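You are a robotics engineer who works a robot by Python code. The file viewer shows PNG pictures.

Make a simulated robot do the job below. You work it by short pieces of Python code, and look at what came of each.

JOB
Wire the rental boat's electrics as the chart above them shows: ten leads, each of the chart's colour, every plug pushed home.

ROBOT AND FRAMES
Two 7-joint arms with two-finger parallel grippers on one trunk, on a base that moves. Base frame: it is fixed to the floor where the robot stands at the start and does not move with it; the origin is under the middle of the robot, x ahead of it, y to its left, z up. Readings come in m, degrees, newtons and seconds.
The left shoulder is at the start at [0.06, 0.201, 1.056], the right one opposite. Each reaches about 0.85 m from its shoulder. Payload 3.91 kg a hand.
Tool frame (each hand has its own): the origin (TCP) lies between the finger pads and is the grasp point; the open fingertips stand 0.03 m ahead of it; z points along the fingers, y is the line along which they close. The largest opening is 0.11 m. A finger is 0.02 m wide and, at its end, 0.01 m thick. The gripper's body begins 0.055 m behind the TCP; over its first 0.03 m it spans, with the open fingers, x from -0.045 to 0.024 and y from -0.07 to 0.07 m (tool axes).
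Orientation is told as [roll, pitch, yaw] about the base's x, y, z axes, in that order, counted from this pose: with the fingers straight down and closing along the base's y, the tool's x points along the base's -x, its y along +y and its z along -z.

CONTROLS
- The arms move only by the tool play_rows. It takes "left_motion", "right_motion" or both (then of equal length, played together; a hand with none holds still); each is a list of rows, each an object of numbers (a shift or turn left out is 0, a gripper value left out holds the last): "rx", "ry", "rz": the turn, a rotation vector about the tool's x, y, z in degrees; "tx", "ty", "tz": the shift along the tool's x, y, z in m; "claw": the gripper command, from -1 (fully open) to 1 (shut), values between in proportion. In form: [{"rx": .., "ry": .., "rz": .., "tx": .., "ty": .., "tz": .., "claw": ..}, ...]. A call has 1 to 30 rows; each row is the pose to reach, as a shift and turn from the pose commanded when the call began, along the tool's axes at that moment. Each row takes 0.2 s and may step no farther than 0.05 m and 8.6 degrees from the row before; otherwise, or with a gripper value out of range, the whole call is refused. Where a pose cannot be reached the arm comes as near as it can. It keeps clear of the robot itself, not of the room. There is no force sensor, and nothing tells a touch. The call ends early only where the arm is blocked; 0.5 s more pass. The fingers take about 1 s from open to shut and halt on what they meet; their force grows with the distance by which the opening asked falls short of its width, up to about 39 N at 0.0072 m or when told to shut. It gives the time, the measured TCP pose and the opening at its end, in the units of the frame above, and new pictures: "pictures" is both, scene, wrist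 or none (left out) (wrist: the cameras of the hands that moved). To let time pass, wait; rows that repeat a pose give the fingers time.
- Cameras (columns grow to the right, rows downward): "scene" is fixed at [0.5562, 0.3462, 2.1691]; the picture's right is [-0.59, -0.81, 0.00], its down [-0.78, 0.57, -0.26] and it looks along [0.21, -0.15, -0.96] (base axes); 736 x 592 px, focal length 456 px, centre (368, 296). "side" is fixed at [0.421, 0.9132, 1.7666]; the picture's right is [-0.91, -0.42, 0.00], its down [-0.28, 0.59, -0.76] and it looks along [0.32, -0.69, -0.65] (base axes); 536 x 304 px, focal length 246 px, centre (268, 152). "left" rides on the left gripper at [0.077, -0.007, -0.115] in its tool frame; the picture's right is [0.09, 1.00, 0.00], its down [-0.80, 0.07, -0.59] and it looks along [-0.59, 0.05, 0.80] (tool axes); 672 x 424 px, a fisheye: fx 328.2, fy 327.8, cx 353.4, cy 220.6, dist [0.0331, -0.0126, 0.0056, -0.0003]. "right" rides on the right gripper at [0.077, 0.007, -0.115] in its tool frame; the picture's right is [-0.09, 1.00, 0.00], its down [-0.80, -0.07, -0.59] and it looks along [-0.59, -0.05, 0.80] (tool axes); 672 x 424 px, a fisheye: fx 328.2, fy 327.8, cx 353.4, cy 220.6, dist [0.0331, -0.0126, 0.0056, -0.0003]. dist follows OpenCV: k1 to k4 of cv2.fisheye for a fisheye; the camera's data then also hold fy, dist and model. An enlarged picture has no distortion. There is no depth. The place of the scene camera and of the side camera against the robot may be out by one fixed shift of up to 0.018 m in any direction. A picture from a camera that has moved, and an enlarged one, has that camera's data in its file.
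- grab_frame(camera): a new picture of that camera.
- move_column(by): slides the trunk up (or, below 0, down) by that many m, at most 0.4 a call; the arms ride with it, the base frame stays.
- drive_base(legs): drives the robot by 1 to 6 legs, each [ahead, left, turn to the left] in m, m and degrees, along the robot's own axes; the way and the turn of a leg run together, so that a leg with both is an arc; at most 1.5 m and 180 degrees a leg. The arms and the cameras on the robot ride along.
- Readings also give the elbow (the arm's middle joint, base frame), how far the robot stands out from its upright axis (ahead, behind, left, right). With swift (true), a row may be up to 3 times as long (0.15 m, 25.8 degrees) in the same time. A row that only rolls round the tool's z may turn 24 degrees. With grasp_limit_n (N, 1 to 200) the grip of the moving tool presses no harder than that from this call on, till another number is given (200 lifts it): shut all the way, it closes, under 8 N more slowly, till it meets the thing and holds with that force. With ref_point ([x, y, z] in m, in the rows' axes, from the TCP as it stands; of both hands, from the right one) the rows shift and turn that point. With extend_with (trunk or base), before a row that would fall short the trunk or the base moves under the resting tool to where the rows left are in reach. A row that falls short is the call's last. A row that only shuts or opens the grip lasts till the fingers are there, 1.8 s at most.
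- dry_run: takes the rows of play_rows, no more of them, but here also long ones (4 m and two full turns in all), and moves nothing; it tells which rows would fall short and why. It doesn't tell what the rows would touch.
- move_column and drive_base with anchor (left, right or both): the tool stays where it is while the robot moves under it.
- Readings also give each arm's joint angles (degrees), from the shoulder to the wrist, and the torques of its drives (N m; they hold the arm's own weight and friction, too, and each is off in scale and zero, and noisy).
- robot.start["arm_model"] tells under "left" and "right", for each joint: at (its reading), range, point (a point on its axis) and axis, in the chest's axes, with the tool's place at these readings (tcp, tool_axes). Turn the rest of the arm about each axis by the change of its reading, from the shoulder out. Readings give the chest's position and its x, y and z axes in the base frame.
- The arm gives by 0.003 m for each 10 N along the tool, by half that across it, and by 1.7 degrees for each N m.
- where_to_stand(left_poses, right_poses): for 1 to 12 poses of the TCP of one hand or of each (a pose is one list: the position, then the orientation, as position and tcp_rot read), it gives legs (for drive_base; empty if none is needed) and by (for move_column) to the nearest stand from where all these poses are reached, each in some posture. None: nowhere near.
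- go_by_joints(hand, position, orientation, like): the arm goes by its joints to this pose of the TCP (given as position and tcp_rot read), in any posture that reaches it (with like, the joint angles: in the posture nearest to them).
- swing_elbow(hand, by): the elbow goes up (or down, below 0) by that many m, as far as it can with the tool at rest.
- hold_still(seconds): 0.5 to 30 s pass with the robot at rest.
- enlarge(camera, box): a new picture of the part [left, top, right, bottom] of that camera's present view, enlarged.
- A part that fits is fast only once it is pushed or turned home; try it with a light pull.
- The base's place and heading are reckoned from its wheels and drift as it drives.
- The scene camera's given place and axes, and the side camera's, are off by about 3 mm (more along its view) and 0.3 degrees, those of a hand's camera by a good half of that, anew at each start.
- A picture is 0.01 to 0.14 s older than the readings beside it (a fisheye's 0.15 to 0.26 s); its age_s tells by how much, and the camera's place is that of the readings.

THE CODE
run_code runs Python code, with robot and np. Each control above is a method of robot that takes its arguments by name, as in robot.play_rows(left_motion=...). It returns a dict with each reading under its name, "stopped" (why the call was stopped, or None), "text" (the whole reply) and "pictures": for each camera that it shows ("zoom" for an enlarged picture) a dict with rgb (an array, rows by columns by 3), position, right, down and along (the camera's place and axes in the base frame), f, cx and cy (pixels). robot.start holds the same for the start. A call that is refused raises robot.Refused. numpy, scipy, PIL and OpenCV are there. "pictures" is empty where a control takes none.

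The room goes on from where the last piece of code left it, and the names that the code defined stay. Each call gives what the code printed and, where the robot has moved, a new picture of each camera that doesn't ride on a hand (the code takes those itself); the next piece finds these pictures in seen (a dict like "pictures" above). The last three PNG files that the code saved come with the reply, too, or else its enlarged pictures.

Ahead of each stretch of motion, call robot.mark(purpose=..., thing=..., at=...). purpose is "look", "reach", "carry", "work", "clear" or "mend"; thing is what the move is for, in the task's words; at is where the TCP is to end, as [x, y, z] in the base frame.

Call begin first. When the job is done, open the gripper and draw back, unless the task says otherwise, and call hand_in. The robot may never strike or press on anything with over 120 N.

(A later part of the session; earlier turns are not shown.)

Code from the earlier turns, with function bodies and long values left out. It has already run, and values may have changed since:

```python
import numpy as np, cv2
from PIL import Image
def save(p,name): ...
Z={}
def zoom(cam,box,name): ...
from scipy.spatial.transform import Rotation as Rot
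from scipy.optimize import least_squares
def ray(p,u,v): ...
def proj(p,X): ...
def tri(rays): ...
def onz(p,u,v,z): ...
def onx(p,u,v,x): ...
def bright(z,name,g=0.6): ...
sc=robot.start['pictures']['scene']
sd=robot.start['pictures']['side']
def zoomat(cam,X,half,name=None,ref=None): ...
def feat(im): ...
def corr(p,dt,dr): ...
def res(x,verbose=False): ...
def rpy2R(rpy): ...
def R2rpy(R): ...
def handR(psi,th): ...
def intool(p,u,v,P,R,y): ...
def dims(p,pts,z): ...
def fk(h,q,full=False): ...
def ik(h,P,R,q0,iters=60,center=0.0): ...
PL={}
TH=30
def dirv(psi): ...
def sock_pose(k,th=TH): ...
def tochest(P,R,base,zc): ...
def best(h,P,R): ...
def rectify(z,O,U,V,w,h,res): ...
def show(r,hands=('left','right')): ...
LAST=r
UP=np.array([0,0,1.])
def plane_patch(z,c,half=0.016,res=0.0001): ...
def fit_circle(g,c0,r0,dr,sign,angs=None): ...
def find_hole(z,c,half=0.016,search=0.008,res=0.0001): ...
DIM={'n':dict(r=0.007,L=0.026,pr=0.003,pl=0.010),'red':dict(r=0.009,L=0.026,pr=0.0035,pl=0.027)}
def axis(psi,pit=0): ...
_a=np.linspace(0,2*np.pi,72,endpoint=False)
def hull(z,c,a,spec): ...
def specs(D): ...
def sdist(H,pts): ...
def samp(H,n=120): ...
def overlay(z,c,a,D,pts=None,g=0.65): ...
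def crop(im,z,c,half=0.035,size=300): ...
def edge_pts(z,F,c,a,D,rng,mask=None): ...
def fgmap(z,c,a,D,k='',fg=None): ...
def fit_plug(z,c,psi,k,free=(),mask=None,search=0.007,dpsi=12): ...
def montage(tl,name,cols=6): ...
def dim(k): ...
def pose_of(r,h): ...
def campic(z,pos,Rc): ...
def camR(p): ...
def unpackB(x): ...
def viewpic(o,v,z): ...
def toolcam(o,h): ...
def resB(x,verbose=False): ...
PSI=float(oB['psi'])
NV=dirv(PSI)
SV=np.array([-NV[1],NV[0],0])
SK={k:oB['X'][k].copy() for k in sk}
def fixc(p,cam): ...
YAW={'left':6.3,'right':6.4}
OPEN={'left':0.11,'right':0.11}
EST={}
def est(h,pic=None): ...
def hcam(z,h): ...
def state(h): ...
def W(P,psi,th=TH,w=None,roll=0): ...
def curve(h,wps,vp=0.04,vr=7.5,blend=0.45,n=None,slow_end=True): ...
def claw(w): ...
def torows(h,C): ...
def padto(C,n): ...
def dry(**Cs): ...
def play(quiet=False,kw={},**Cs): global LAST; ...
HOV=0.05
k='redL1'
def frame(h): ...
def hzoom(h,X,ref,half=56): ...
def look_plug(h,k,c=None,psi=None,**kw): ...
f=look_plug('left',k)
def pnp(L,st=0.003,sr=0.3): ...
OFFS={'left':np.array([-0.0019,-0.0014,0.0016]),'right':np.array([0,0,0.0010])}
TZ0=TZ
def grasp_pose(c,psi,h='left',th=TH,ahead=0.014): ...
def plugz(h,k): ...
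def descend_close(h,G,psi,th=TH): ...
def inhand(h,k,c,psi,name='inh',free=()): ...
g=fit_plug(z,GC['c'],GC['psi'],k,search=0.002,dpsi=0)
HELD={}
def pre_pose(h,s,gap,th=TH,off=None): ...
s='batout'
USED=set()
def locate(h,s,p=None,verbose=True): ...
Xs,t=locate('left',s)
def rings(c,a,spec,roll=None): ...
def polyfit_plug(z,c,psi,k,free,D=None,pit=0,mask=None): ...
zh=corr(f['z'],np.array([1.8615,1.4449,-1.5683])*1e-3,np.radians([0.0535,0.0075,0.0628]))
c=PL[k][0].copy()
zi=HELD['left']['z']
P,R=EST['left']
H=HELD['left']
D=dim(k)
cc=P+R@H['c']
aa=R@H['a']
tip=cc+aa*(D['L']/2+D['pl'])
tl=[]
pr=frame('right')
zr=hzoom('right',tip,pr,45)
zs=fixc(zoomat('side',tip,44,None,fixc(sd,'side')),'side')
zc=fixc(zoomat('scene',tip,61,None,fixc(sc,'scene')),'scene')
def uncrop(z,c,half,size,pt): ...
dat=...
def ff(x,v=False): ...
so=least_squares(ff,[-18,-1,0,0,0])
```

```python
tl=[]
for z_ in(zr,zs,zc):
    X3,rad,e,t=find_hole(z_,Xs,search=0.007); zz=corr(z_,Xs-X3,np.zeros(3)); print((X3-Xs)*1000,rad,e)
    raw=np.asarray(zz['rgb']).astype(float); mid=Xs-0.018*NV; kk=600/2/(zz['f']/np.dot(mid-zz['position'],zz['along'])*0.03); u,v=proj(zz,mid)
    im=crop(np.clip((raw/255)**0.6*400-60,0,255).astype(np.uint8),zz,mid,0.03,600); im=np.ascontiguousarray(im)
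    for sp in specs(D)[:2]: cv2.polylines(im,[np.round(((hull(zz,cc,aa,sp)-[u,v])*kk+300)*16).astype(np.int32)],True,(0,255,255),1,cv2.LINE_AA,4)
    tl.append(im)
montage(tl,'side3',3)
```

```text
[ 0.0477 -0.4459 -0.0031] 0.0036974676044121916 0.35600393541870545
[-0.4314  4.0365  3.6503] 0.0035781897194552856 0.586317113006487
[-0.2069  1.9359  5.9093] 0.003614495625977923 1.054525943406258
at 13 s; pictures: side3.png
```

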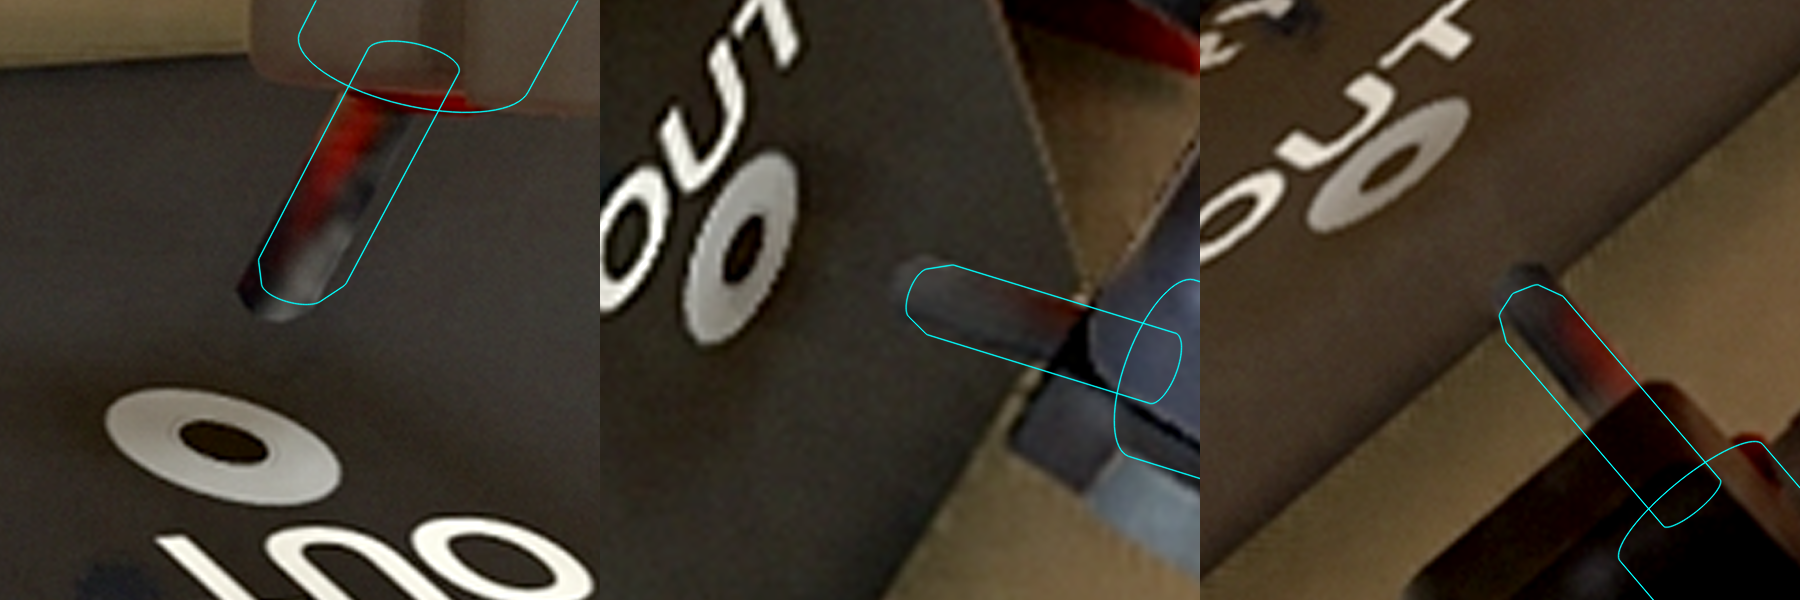

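```python
DIM['red']['pl']=0.030
def relrows(h,steps,w=None,rot=None):
    # steps: list of (n,s,z) in mm, cumulative from the present commanded pose
    s0=state(h); C=[]
    for d in steps:
        c_=s0.copy(); c_[:3]+=1e-3*(d[0]*NV+d[1]*SV+d[2]*UP)
        if len(d)>3: c_[6]=d[3]
        C.append(c_)
    return np.array(C)
def tq(h): return np.array(LAST[h+'_joint torques'])
def force(h,t0):
    q=LAST[h+'_joint angles']; p_,r_,pts,axs=fk(h,q,True); J=np.cross(axs,p_-pts).T; Fc=np.linalg.lstsq(J.T,tq(h)-t0,rcond=None)[0]
    return np.array([NV,SV,UP])@(np.array(LAST['chest axes']).T@Fc)
def inview(h,X,name='inh'):
    p=frame(h); z=hzoom(h,X,p,56); Z[name]=z; bright(z,name,0.65); return z
robot.mark(purpose='work',thing='red lead, first plug into BOAT BATTERY: OUT',at=[float(v) for v in P+0.047*NV])
t0=tq('left'); P0=EST['left'][0].copy()
play(left=relrows('left',[(5,1.4,0.3),(11,2,0.4),(16,2,0.4),(19,2,0.4),(22,2,0.4)]))
print('moved',np.array([NV,SV,UP])@(EST['left'][0]-P0)*1000,'force',force('left',t0))
z=inview('left',Xs-0.02*NV)
```

```text
left 5 rows; at [0.9069 0.5134 0.9148] [ 6.3 29.8  0. ] off mm [-1.4  0.8  1.4] grip 0.0159 q [10.2, 49.4, -15.2, 65.2, 6.3, 31.6, -26.5]
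moved [20.6684  2.9902  1.8441] force [-2.1186 -0.3572  2.0791]
at 14 s; pictures: scene, side, inh.png
```

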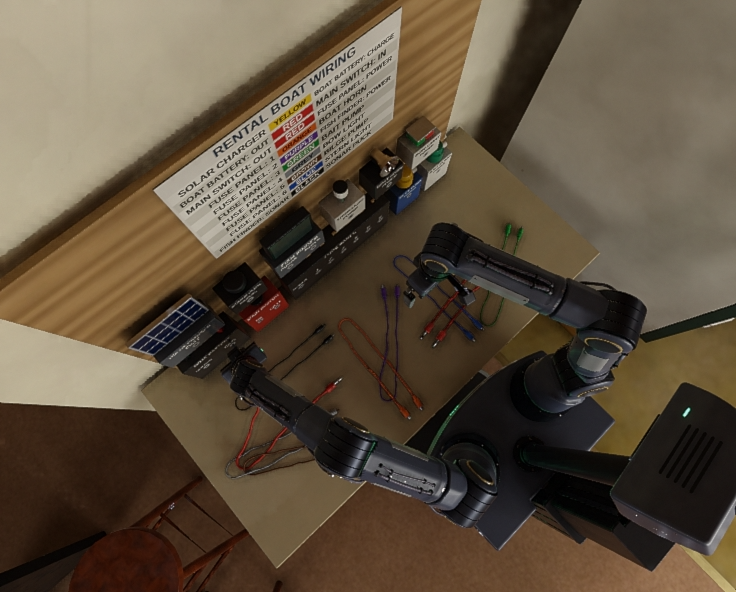

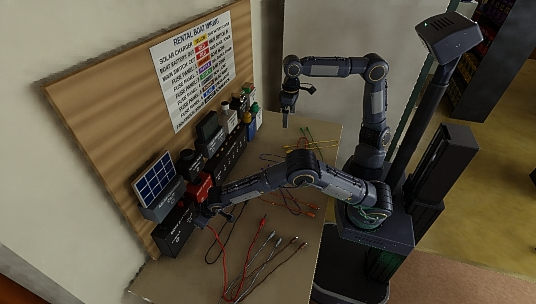

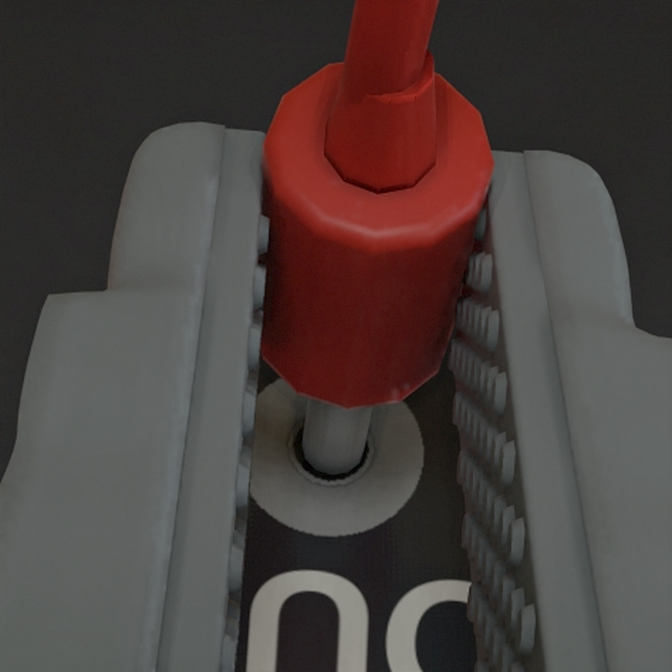

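```python
play(left=relrows('left',[(5,0,0),(11,0,0),(17,0,0),(22,0,0),(25,0,0),(26.5,0,0)]))
print('moved',np.array([NV,SV,UP])@(EST['left'][0]-P0)*1000,'force',force('left',t0), tq('left')-t0)
def depth_by_view(h,s):
    Xs_,_=locate(h,s,verbose=False); P,R=EST[h]; H=HELD[h]; fr=P+R@(H['c']+H['a']*0.013)
    print('front face - socket (n,s,z) mm',np.round(np.array([NV,SV,UP])@(fr-Xs_)*1000,1)); return Xs_
USED.add('batout'); depth_by_view('left',s)
z=inview('left',Xs-0.01*NV)
pr=frame('right'); zr=hzoom('right',Xs,pr,45); zs=fixc(zoomat('side',Xs,44,None,fixc(sd,'side')),'side'); zc=fixc(zoomat('scene',Xs,61,None,fixc(sc,'scene')),'scene')
montage([crop(((np.asarray(zz['rgb'])/255.)**0.6*255).astype(np.uint8),zz,Xs,0.04,440) for zz in(zr,zs,zc)],'side3',3)
```

```text
left 6 rows; at [0.9302 0.5164 0.9143] [ 6.  28.9 -0.2] off mm [-3.4  0.3  0.4] grip 0.0159 q [10.3, 53.9, -15.5, 56.4, 6.1, 37.1, -25.2]
moved [44.1553  3.4972  1.3441] force [11.3709  2.7308  0.6394] [-1.58 -1.85 -0.05 -3.58  0.21 -2.59  0.1 ]
socket batout seen False n 4 offset vs map mm (n,s,z) [-1.1 -1.3  0.4] rot [ 0.14 -0.    0.19] res 0.5
front face - socket (n,s,z) mm [-4.7  0.4 -0. ]
at 16 s; pictures: scene, side, inh.png, side3.png
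```

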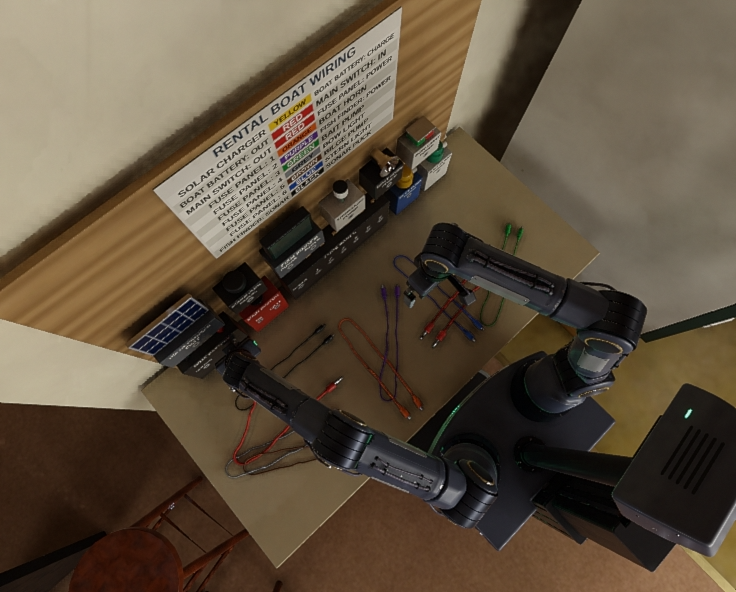

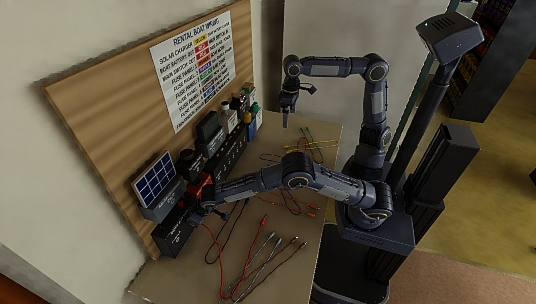

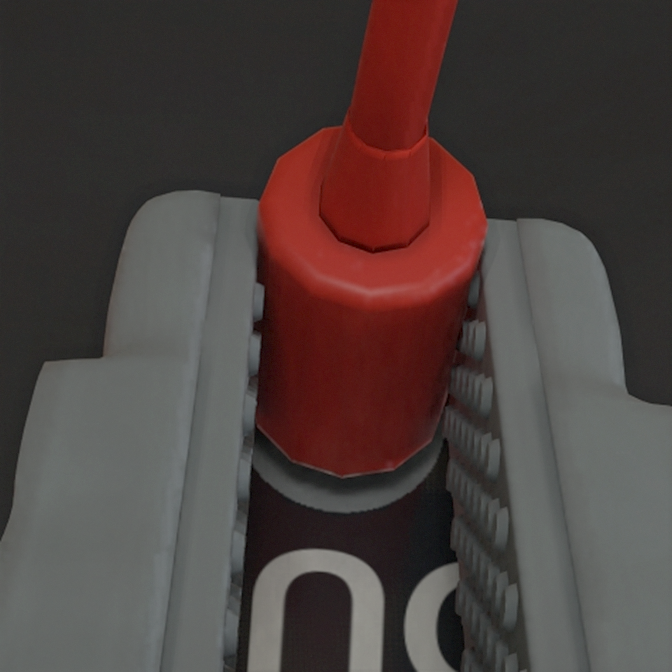

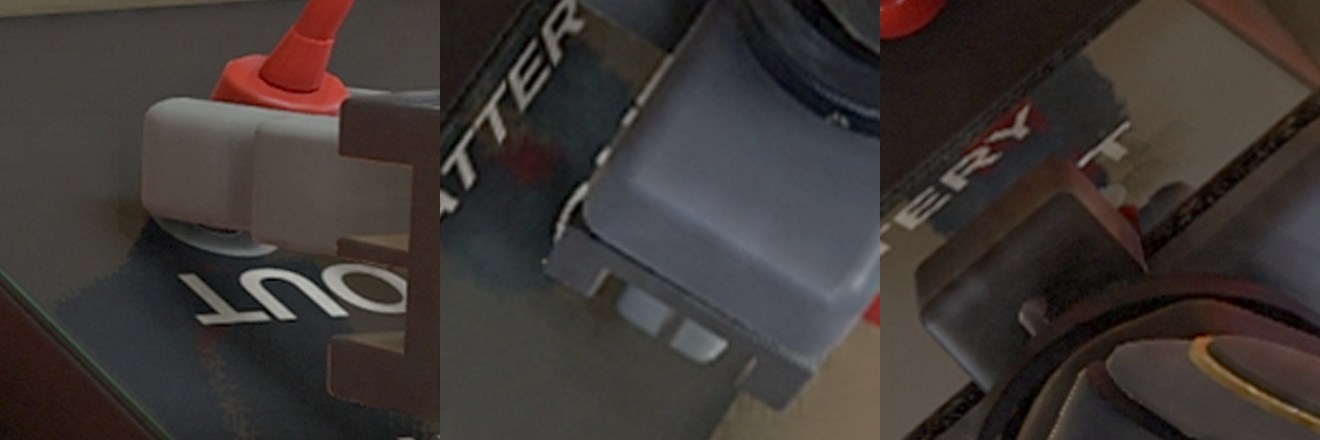

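```python
play(left=relrows('left',[(2,0,0),(4,0,0),(5.5,0,0)]))
print('moved',np.array([NV,SV,UP])@(EST['left'][0]-P0)*1000,'force',force('left',t0), tq('left')-t0)
depth_by_view('left',s)
z=inview('left',Xs-0.01*NV)
```

```text
left 3 rows; at [0.9338 0.5152 0.914 ] [ 6.1 28.7 -0.2] off mm [-1.1 -1.3  0.1] grip 0.0159 q [10.2, 54.6, -15.6, 55.0, 6.0, 38.0, -24.8]
moved [47.6074  1.9215  1.0441] force [14.6333  2.647   1.9292] [-2.86 -2.84  0.21 -4.88  0.37 -3.31  0.11]
socket batout seen False n 4 offset vs map mm (n,s,z) [-1.6 -1.9  0.7] rot [ 0.13 -0.    0.17] res 0.4
front face - socket (n,s,z) mm [-0.9  0.3 -0. ]
at 16 s; pictures: scene, side, inh.png
```

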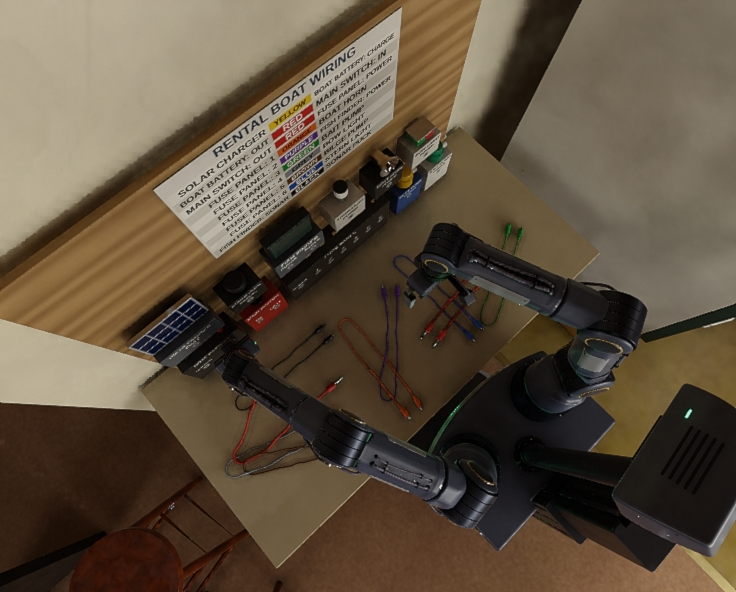

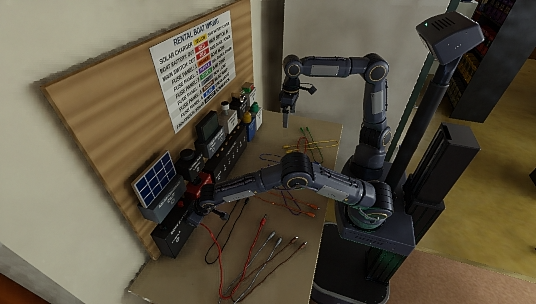

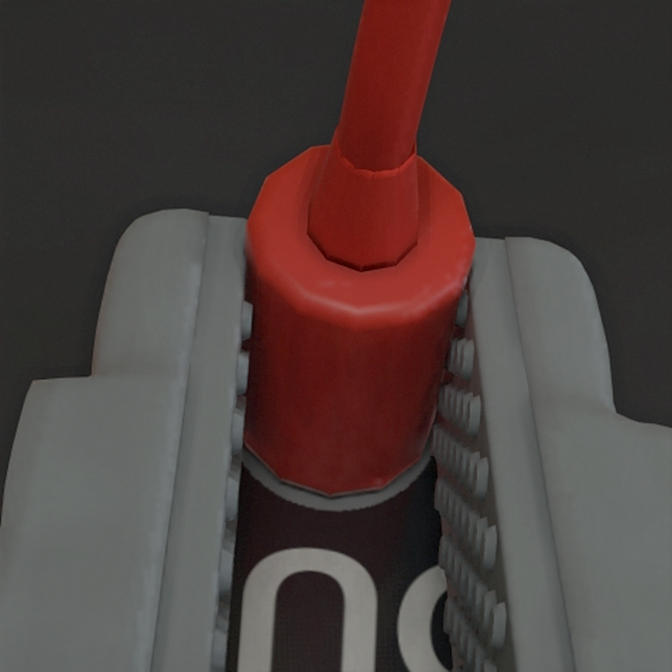

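```python
zA=z
play(left=relrows('left',[(2,0,0),(3.5,0,0)]))
print('moved',np.array([NV,SV,UP])@(EST['left'][0]-P0)*1000,'force',force('left',t0), tq('left')-t0)
depth_by_view('left',s)
z=inview('left',Xs-0.01*NV)
```

```text
left 2 rows; at [0.9347 0.5179 0.9157] [ 6.1 27.9 -0.3] off mm [-1.5  2.   1.4] grip 0.0159 q [10.1, 55.1, -15.9, 53.6, 5.8, 39.7, -24.4]
moved [48.7892  4.5105  2.7441] force [22.0452  3.6039  4.9329] [-4.27 -5.52  1.59 -8.14  0.77 -4.92  0.08]
socket batout seen False n 4 offset vs map mm (n,s,z) [-1.8 -0.9  0.6] rot [ 0.13 -0.    0.13] res 0.4
front face - socket (n,s,z) mm [-0.3  0.4  0.2]
at 17 s; pictures: scene, side, inh.png
```

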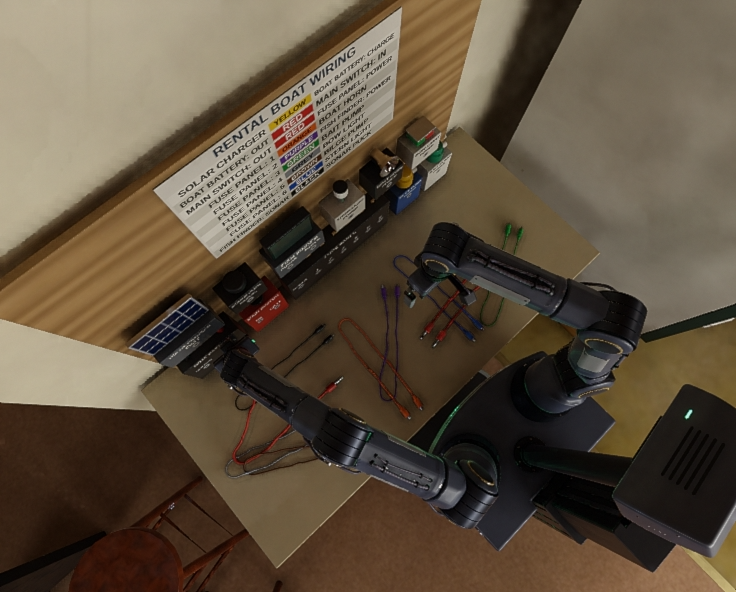

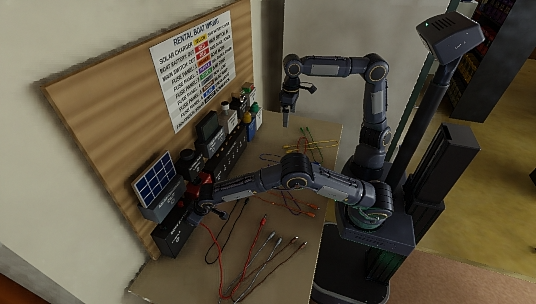

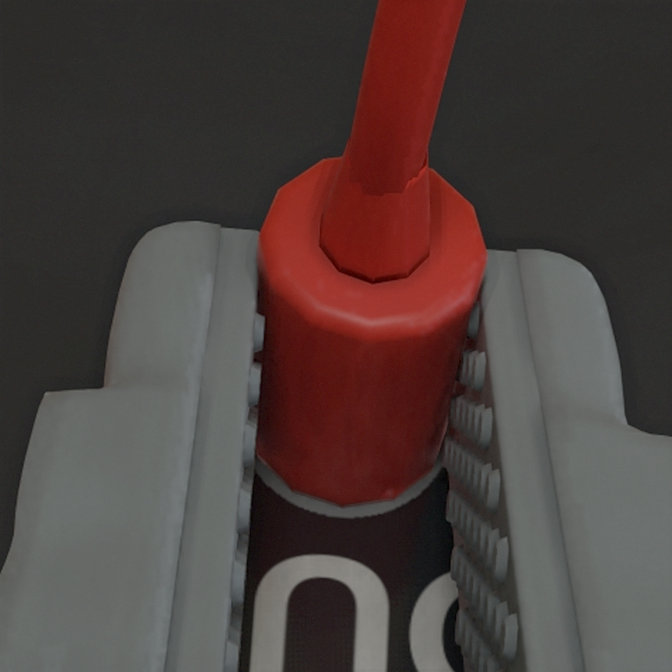

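```python
play(left=relrows('left',[(-4,0,0),(-8,0,0),(-10.8,0,0)]))
print('force',force('left',t0), tq('left')-t0)
depth_by_view('left',s)
z=inview('left',Xs-0.01*NV)
def topview(name='top',box=None,x1=1.08,y1=0.85,w=1.4,hh=0.66,res=0.001,z=None):
    O=np.array([x1,y1,TZ0+0.006 if z is None else z]); cs=np.array([O,O-[hh,0,0],O-[0,w,0],O-[hh,w,0]]); uv=proj(fixc(sc,'scene'),cs)
    b=[int(max(0,uv[:,0].min())),int(max(0,uv[:,1].min())),int(min(736,uv[:,0].max())),int(min(592,uv[:,1].max()))] if box is None else box
    zz=fixc(robot.enlarge(camera='scene',box=b)['pictures']['zoom'],'scene')
    im=rectify(zz,O,np.array([0,-1.,0]),np.array([-1.,0,0]),w,hh,res); im=np.ascontiguousarray(((im/255.)**0.65*255).astype(np.uint8))
    for y in np.arange(np.ceil((y1-w)*10)/10,y1,0.1): u=int((y1-y)/res); cv2.line(im,(u,0),(u,8),(255,255,0)); cv2.putText(im,'%.1f'%y,(u-12,22),0,0.45,(255,255,0))
    for x_ in np.arange(np.ceil((x1-hh)*10)/10,x1,0.1): v=int((x1-x_)/res); cv2.line(im,(0,v),(8,v),(255,255,0)); cv2.putText(im,'%.1f'%x_,(10,v+5),0,0.45,(255,255,0))
    Image.fromarray(im).save(name+'.png'); return zz
topview(box=[170,200,620,560]);
```

```text
left 3 rows; at [0.9325 0.5156 0.9163] [ 6.2 29.7  0.2] off mm [ 9.8 -0.1  1.5] grip 0.0159 q [10.2, 53.7, -15.4, 56.9, 6.1, 35.9, -25.1]
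force [-1.2518 -0.4114  1.4711] [-0.4  -0.85 -0.05  0.25  0.11 -0.46 -0.01]
socket batout seen False n 4 offset vs map mm (n,s,z) [-2.2 -2.   1.3] rot [-0.03 -0.01  0.07] res 0.1
front face - socket (n,s,z) mm [-0.4  0.3  0.5]
at 18 s; pictures: scene, side, inh.png, top.png
```

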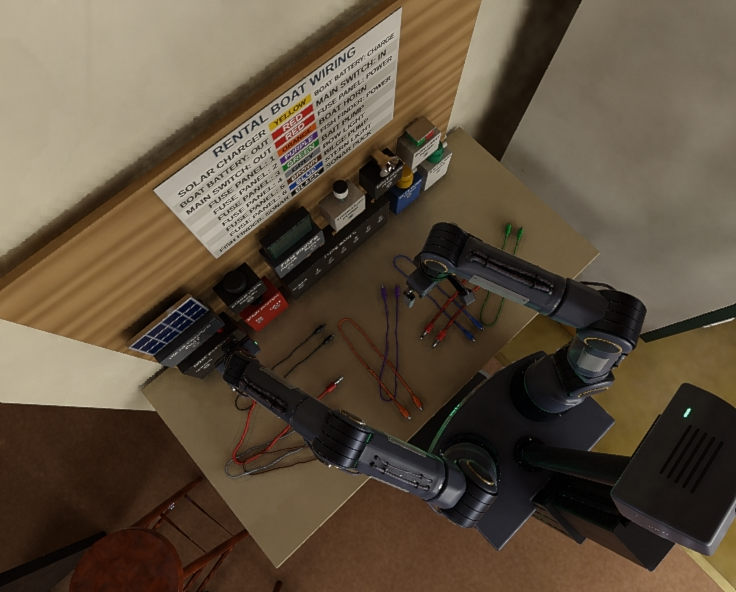

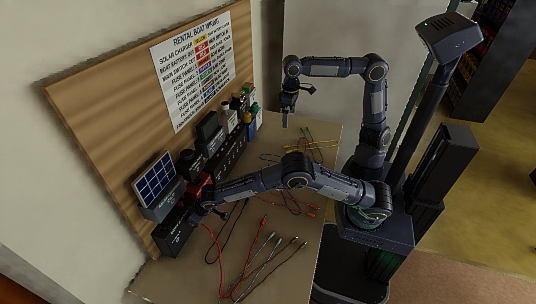

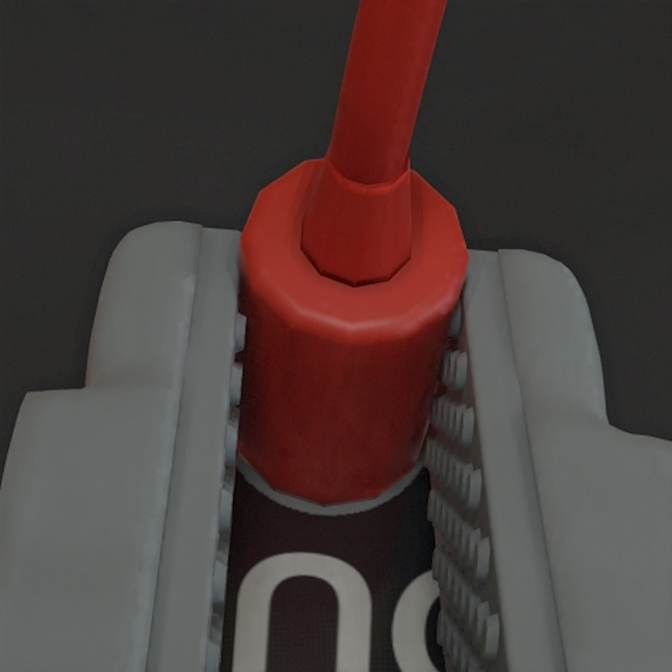

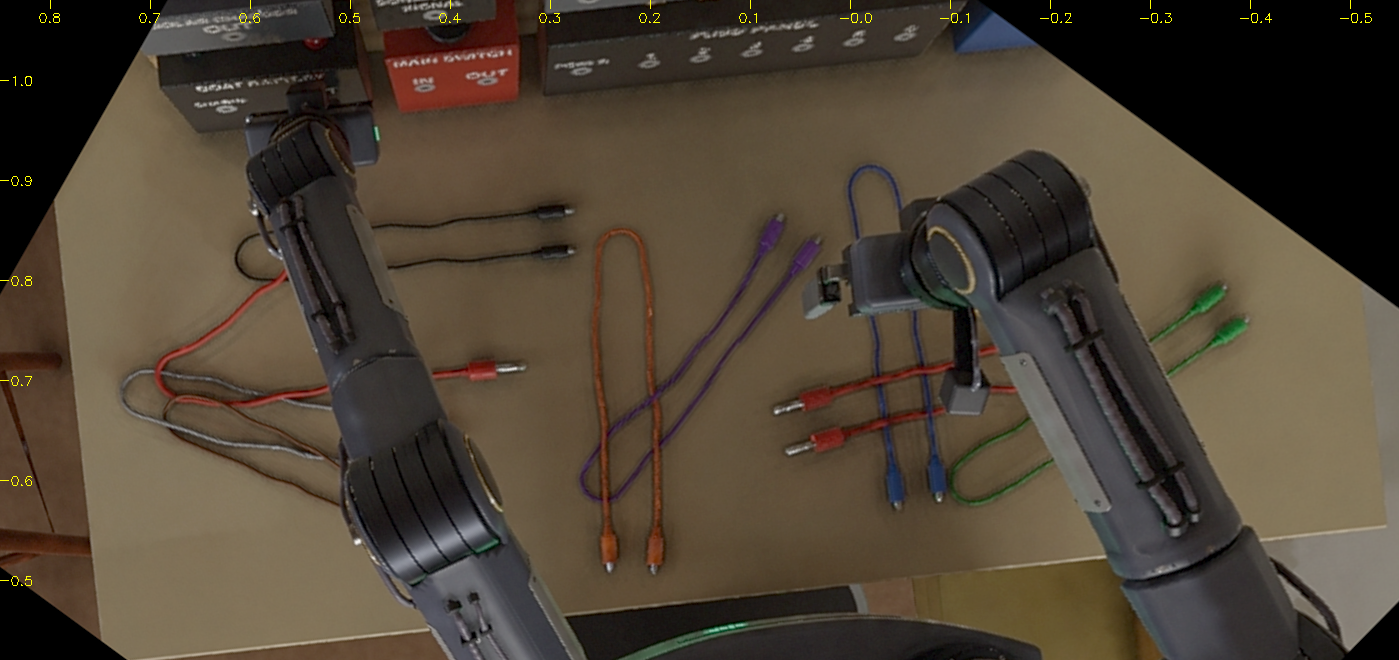

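```python
play(left=relrows('left',[(-1.2,0,0),(-2.2,0,0)]))
print('force',force('left',t0), tq('left')-t0)
depth_by_view('left',s)
z=inview('left',Xs-0.01*NV)
def scene_plug(k,c,psi,cam='scene',**kw):
    ref=fixc(sc if cam=='scene' else sd,cam); c=np.array([c[0],c[1],TZ0+dim(k)['r']])
    z=fixc(zoomat(cam,c,61 if cam=='scene' else 44,None,ref),cam); kw.setdefault('search',0.012); kw.setdefault('dpsi',20); f=fit_plug(z,c,psi,k,**kw)
    print(k,cam,f['c'],round(f['psi'],1),'err',round(f['err'],2),f['n']); Image.fromarray(crop(f['im'],z,f['c'],0.08,480)).save('sp_'+k+'.png'); return f['c'],f['psi']
PL['redL2']=scene_plug('redL2',[0.711,0.368],-86)
```

```text
left 2 rows; at [0.9323 0.5155 0.9161] [ 6.1 30.1  0.1] off mm [2.1 0.5 1.1] grip 0.0159 q [10.2, 53.2, -15.2, 57.9, 6.1, 34.9, -25.3]
force [-10.6725  -1.5286   4.7518] [ 0.38 -1.96 -0.76  1.82 -0.14  0.95  0.01]
socket batout seen False n 4 offset vs map mm (n,s,z) [-2.5 -1.5  2.1] rot [0.05 0.01 0.15] res 0.3
front face - socket (n,s,z) mm [-0.4  0.3  0.5]
redL2 scene [0.7092 0.3672 0.8292] -84.3 err 0.09 96
at 18 s; pictures: scene, side, inh.png, sp_redL2.png
```

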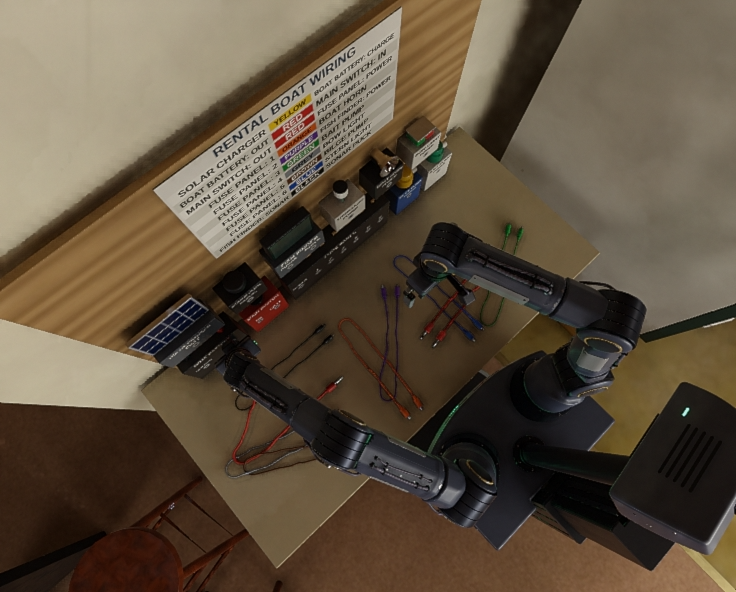

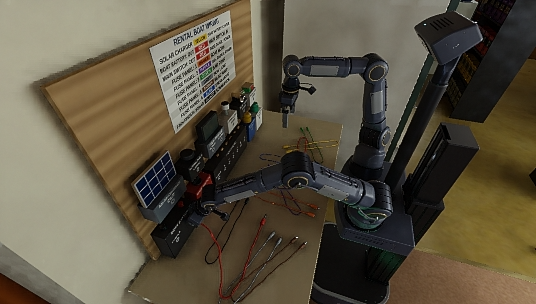

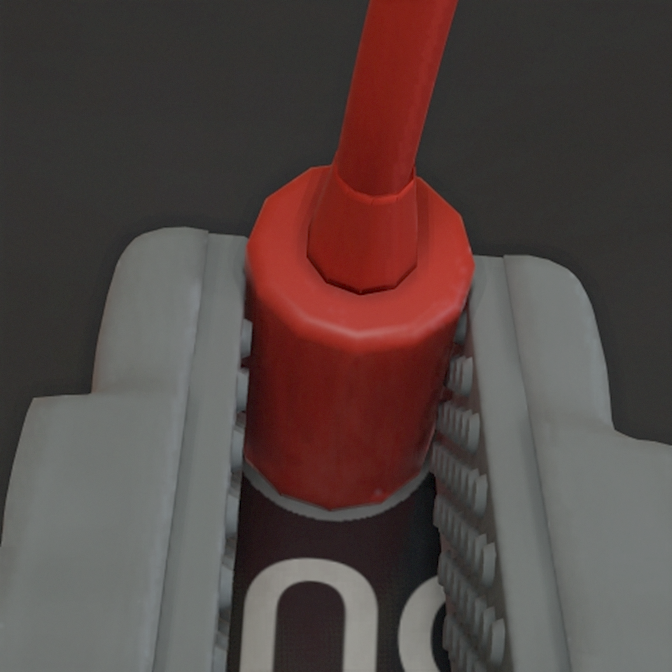

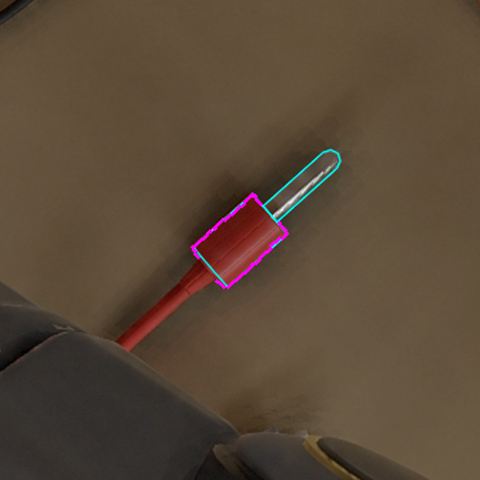

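```python
OFFS['left']=np.array([-0.0017,-0.0018,0.0010])
def release_rows(h,w=0.032):
    s0=state(h); s0[6]=w; OPEN_=OPEN[h]; return s0[None]
def leave(h,wps,w=0.032,vp=0.04,back=0.055,**kw):
    # open, draw back along the fingers, then on through wps
    s0=state(h); P,R=EST[h]; first=release_rows(h,w); OPEN[h]=w
    up=W(P-R[:,2]*back,s0[3],s0[4],w)
    C=curve(h,[up]+list(wps),vp=vp,**kw); OPEN[h]=0.0
    return np.vstack([first,C])
def hoverW(h,k,psi=None,w=0.032,hov=HOV):
    c,ps=PL[k]; ps=ps if psi is None else psi
    return W(grasp_pose(c+OFFS[h]*[1,1,0],ps,h)+[0,0,hov],ps,TH,w)
def look(h,k,**kw):
    c,psi=PL[k]; c=c+OFFS[h]*[1,1,0]; c[2]=plugz(h,k); f=look_plug(h,k,c,psi,**kw); f['psi']=f['psi']+360*np.round((YAW[h]-f['psi'])/360); FIT[h]=f; f['k']=k; return f
FIT={}
k='redL2'; Hw=hoverW('left',k); P,R=EST['left']
C=leave('left',[W([0.82,0.44,0.98],-30),Hw])
dry(left=C)
robot.mark(purpose='clear',thing='red lead, first plug',at=[float(v) for v in P-R[:,2]*0.055])
def play_split(h,C,n,mark,**kw):
    # the same path in two calls, so that each part has its own mark
    play(quiet=True,**{h:C[:n]}); robot.mark(**mark); return play(**{h:C[n:]},**kw)
play(quiet=True,left=C[:1])
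robot.mark(purpose='reach',thing='red lead, second plug',at=[float(v) for v in Hw[:3]-[0,0,HOV]])
play(left=C[1:])
f=look('left',k)
def check_home(s,name='home'):
    Xs=SK[s]; zs=fixc(zoomat('side',Xs,44,None,fixc(sd,'side')),'side'); zc=fixc(zoomat('scene',Xs,61,None,fixc(sc,'scene')),'scene')
    montage([crop(((np.asarray(zz['rgb'])/255.)**0.6*255).astype(np.uint8),zz,Xs-0.01*NV,0.04,400) for zz in(zs,zc)],name,2)
check_home('batout')
```

```text
dry 16 rows: every row is in reach
left 15 rows; at [0.708  0.3807 0.9024] [-84.4  30.1  -0.1] off mm [1.9 1.4 0.2] grip 0.0318 q [32.6, 35.2, 14.4, 94.5, 1.2, 55.1, -112.1]
redL2 at [0.7068 0.3664 0.8302] psi -85.4 moved mm [-0.7  1.   0. ] err 0.19 97 pit 0.0 {'r': 8.8, 'L': 26.0, 'pr': 3.5, 'pl': 30.0}
at 23 s; pictures: scene, side, look.png, home.png
```

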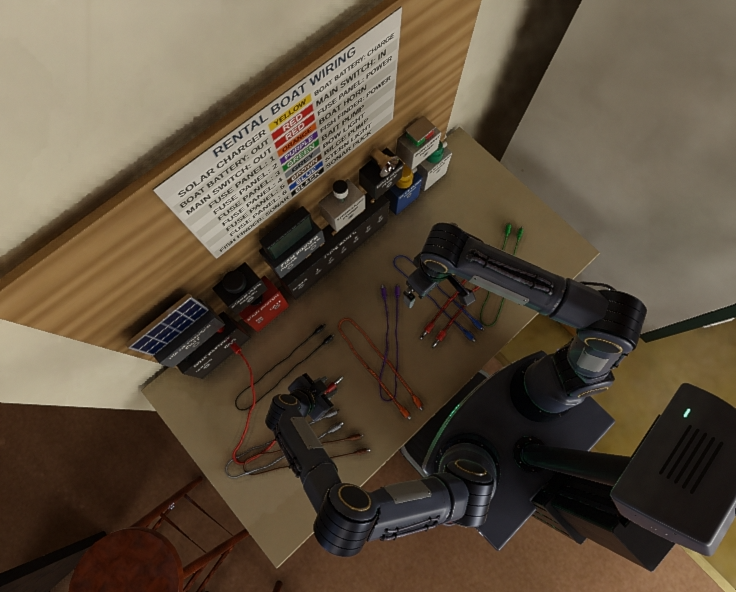

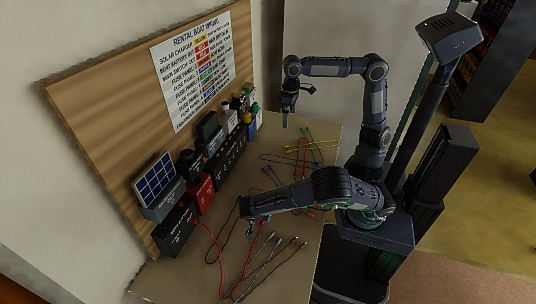

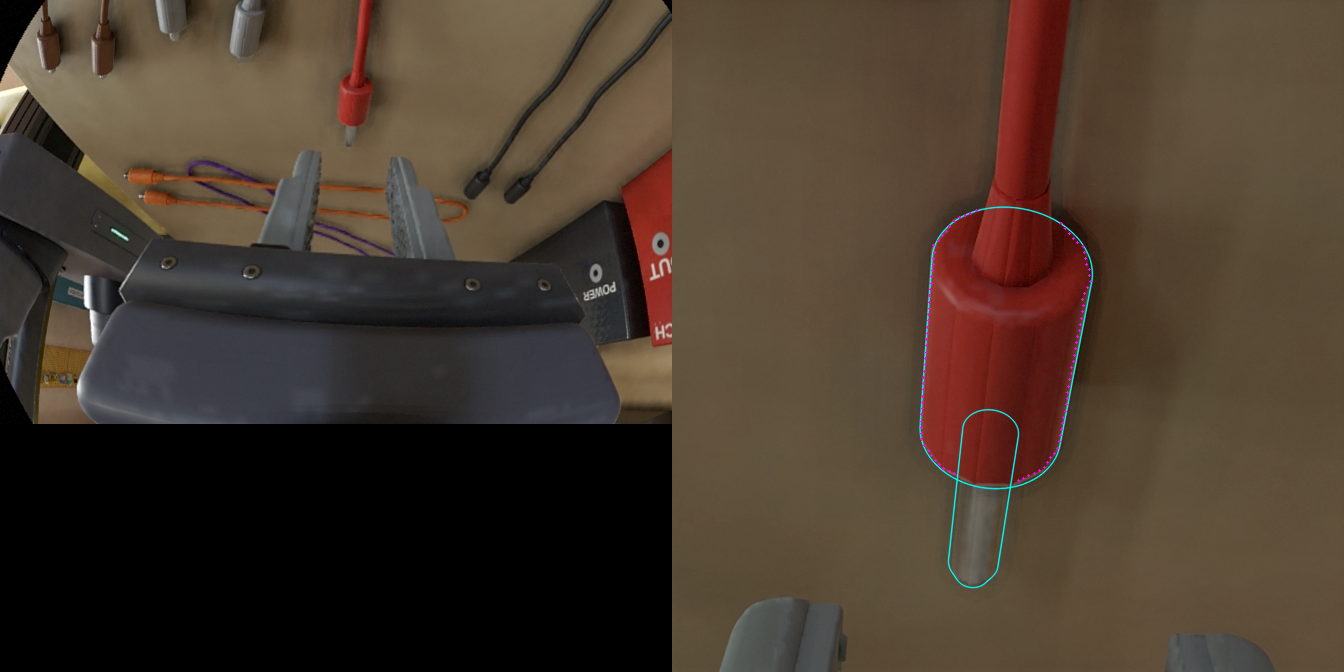

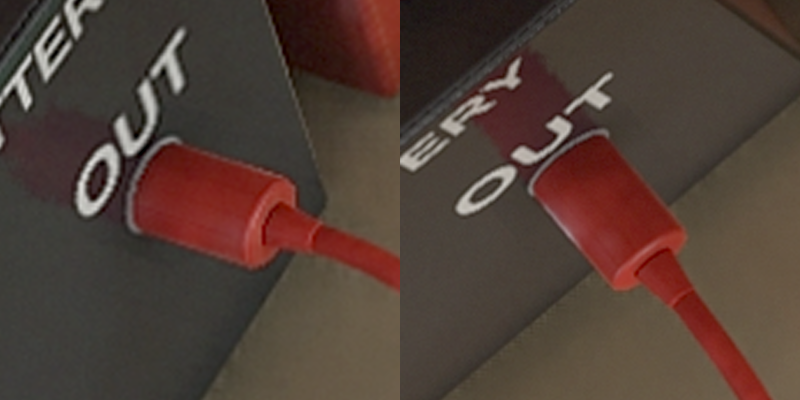

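```python
def fit_held(h,z,k,c0,a0,free=('f','y'),rng=(1.8,1.0,0.6),D=None):
    # c0,a0: plug centre and axis in the tool frame
    P,R=EST[h]; D=dict(dim(k)) if D is None else D; c0=np.array(c0,float); a0=np.array(a0,float); ey=np.array([0,1.,0])
    F=fgmap(z,P+R@c0,R@a0,D,k)
    def un(x):
        v=dict(f=0,y=0,u=0,pit=0); v.update(dict(zip(free,x))); up=np.cross(a0,ey)
        return c0+1e-3*(v['f']*a0+v['y']*ey+v['u']*up),a0*np.cos(np.radians(v['pit']))+up*np.sin(np.radians(v['pit']))
    x=np.zeros(len(free))
    for r_ in rng:
        c_,a_=un(x); E,pm=edge_pts(z,F,P+R@c_,R@a_,D,r_)
        def ff(x):
            c_,a_=un(x); return sdist(hull(z,P+R@c_,R@a_,specs(D)[0]),E)[0]/pm
        so=least_squares(ff,x,loss='soft_l1',f_scale=0.2,jac='3-point'); x=so.x
    c_,a_=un(x); return dict(c=c_,a=a_,x=x,err=float(np.median(np.abs(so.fun))),im=overlay(z,P+R@c_,R@a_,D,E))
def grab(h,th=TH,ahead=0.014):
    f=FIT[h]; k=f['k']; G=grasp_pose(f['c'],f['psi'],h,th,ahead)
    descend_close(h,G,f['psi'],th)
    p=frame(h); P,R=EST[h]; z=hzoom(h,f['c']+0.005*dirv(f['psi']),p,56)
    hz=(P[2]+G[2])/2; c=f['c'].copy(); c[2]=f['c'][2]+P[2]-hz
    c0=R.T@(c-P); c0[1]=0.0002 if h=='left' else 0; a0=np.array([-np.cos(np.radians(th)),0,np.sin(np.radians(th))])
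    g=fit_held(h,z,k,c0,a0); g2=fit_held(h,z,k,g['c'],a0,free=('f','y','u'),rng=(0.6,))
    up=np.cross(a0,[0,1,0]); print('held',k,'fwd/y/up mm',np.round([g['c']@a0*1000,g['c'][1]*1000,g['c']@up*1000],2),'err',round(g['err'],2),'| by size: dfwd,dy,dup',g2['x'].round(2),round(g2['err'],2))
    HELD[h]=dict(k=k,c=g['c'],a=a0,z=z,P=P,R=R,im=g['im']); Image.fromarray(g['im']).save('held.png'); return g
def aim(h,s,refit=True):
    p=frame(h); Xs,t=locate(h,s,p,verbose=False); P,R=EST[h]; H=HELD[h]; D=dim(H['k'])
    z=hzoom(h,P+R@(H['c']+0.012*H['a']),p,56); Z['pre']=z
    g=fit_held(h,z,H['k'],H['c'],H['a'],rng=(1.0,0.6)); print('slip fwd,y',g['x'].round(2),'err',round(g['err'],2))
    tip=P+R@(H['c']+H['a']*(D['L']/2+D['pl'])); d=np.array([NV,SV,UP])@(Xs-tip)*1000; aw=R@H['a']
    print('socket - tip (n,s,z) mm',d.round(1),'axis yaw',round(np.degrees(np.arctan2(aw[1],aw[0]))-PSI,1),'pitch',round(np.degrees(np.arcsin(aw[2])),1))
    im=overlay(z,P+R@H['c'],R@H['a'],D); cv2.polylines(im,[np.round(proj(z,rings(Xs,NV,[(0,0.0032)]))*16).astype(np.int32)],True,(0,255,0),1,cv2.LINE_AA,4)
    Image.fromarray(np.hstack([H['im'],im])).save('pre.png'); AIM[h]=dict(d=d,Xs=Xs,s=s,t0=tq(h)); return d
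AIM={}
g=grab('left')
s='swin'; P,R=EST['left']; Q=pre_pose('left',s,0.015)
C=curve('left',[W(P+[0,0,0.07],YAW['left']),W(Q-0.06*NV+[0,-0.01,0.025],PSI-15),W(Q,PSI)],vp=0.03)
if 'every row' in dry(left=C)['text'] and LAST['left_grip_width']>0.013:
    robot.mark(purpose='carry',thing='red lead, second plug to MAIN SWITCH: IN',at=[float(v) for v in Q])
    play(left=C); aim('left',s)
```

```text
left 6 rows; at [0.7032 0.3789 0.8522] [-85.5  30.    0. ] off mm [-2.5 -1.5  0. ] grip 0.0165 q [33.9, 41.4, 13.7, 94.7, -0.4, 49.6, -114.9]
held redL2 fwd/y/up mm [ 13.68   0.2  -21.67] err 0.2 | by size: dfwd,dy,dup [ 1.96  0.13 -1.37] 0.14
dry 16 rows: every row is in reach
left 16 rows; at [0.9018 0.4115 0.9123] [ 6.  30.   0.3] off mm [ 3.5 -0.  -0.3] grip 0.0165 q [-6.2, 47.7, -24.4, 79.1, 8.9, 22.7, -18.4]
socket swin seen True n 3 offset vs map mm (n,s,z) [ 1.2 -0.2  0.7] rot [-0.01  0.03 -0.21] res 2.4
slip fwd,y [0.16 0.07] err 0.28
socket - tip (n,s,z) mm [16.3  1.6  0.9] axis yaw -0.0 pitch -0.0
at 28 s; pictures: scene, side, held.png, pre.png
```

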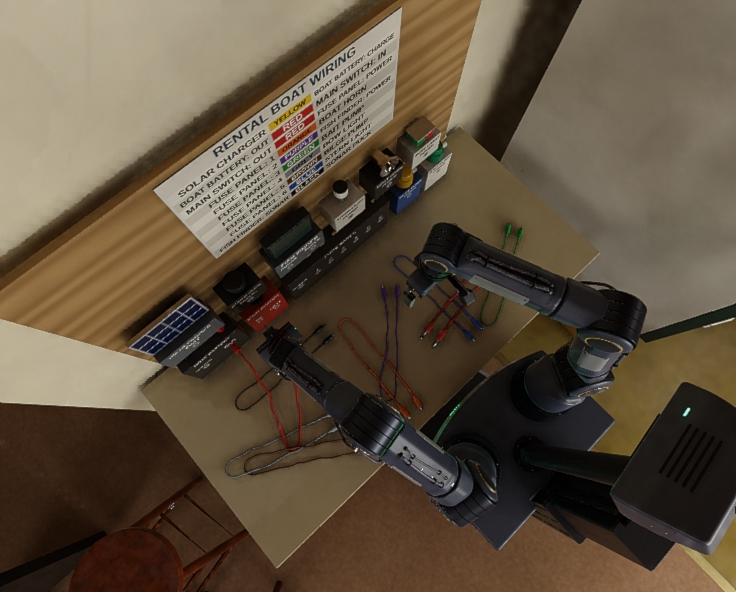

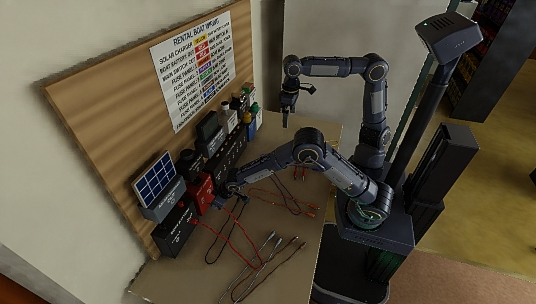

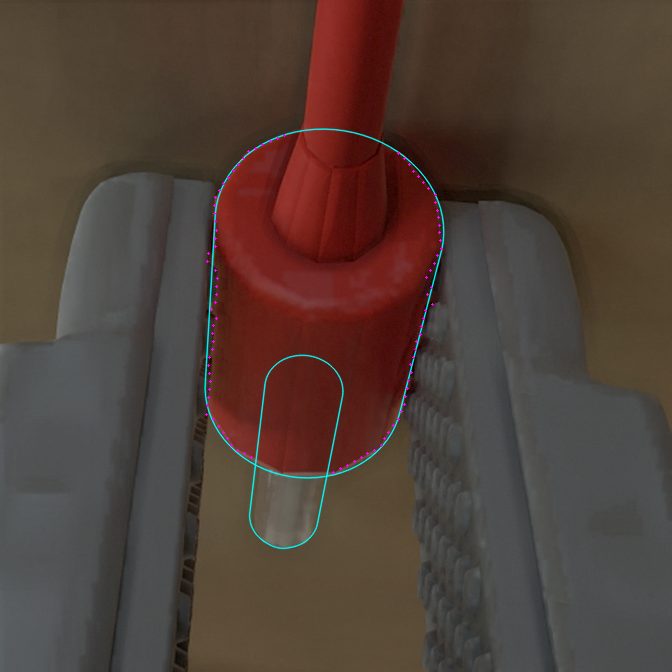

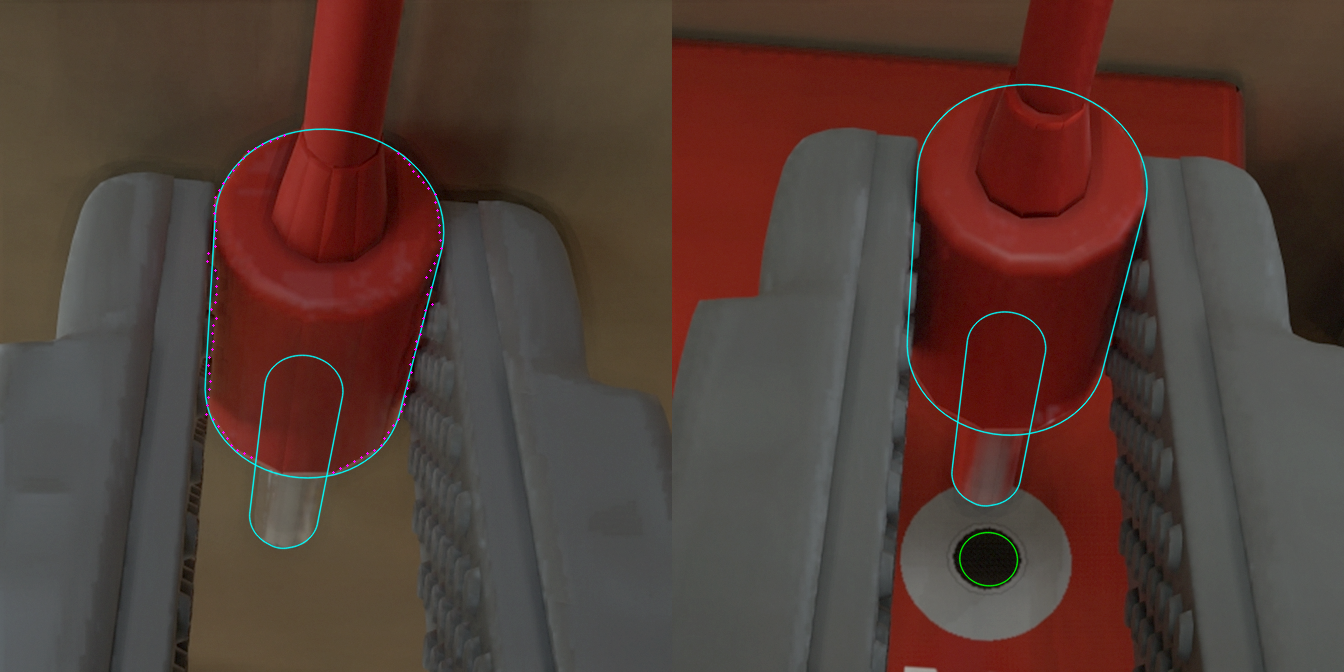

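```python
def ring_r(z,X3):
    t=plane_patch(z,X3); g=t.astype(float).mean(-1); inner=np.median(g[160-70:160-50,150:170]); outer=np.median(np.r_[g[160-118:160-104,150:170].ravel(),g[160+104:160+118,150:170].ravel()])
    f,e=fit_circle(g,(160,160),96,10,-1 if inner>outer else 1); return f[2]*0.1,(f[:2]-160)*0.1,e
p=frame('left'); Xs,_=locate('left','swin',p)
for kk in['charge','swin','swout','fpp']:
    X=SK[kk]+(Xs-SK['swin']); z=hzoom('left',X,p,50); X3,rad,e,t=find_hole(z,X,search=0.005); print(kk,rad,e,(X3-X)*1000,ring_r(z,X3),proj(p,X))
Image.fromarray(((p['rgb']/255.)**0.7*255).astype(np.uint8)).save('full.png')
print(dat[3][0]['f'],ring_r(dat[3][0],find_hole(dat[3][0],SK['batout']+np.array([NV,SV,UP]).T@[-0.0018,-0.0024,-0.0001])[0]))
```

```text
charge ds,dz -0.9 0.7 r 3.23 0.38 True
   swin ds,dz 1.1 1.0 r 3.63 0.26 True
   swout ds,dz 2.8 1.1 r 3.6 0.21 True
   fpp ds,dz 6.1 1.1 r 3.55 0.24 False
   f1 ds,dz -0.0 -5.6 r 2.85 2.42 False
   f2 ds,dz 2.5 -4.5 r 2.71 2.41 False
socket swin seen True n 3 offset vs map mm (n,s,z) [ 1.2 -0.2  0.7] rot [-0.01  0.03 -0.21] res 2.4
charge 0.0032801969689160502 0.4343328558082433 [-0.0862  0.8068 -0.2744] (np.float64(9.695165710212798), array([ 0.3326, -0.2319]), 0.7464693438196193) [585.847  239.5182]
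swin 0.0036930983365115765 0.2945336831688259 [ 0.0123 -0.1152  0.0155] (np.float64(9.496810274546775), array([ 0.0901, -0.1677]), 0.35069626310725255) [349.5783 223.9071]
swout 0.0036508710222169605 0.21610960864696693 [-0.0612  0.5727  0.0482] (np.float64(9.480268429997293), array([-0.0969, -0.155 ]), 0.29626850207515076) [257.8554 217.5368]
fpp 0.003613015659160739 0.2537157943228969 [-0.2724  2.5493  0.1863] (np.float64(9.331924392206304), array([-0.2783, -0.1424]), 0.6107456064534631) [140.4773 209.1249]
1925.9 (np.float64(9.52384568897599), array([ 0.1025, -0.2511]), 0.2811245504867017)
at 28 s; pictures: full.png
```

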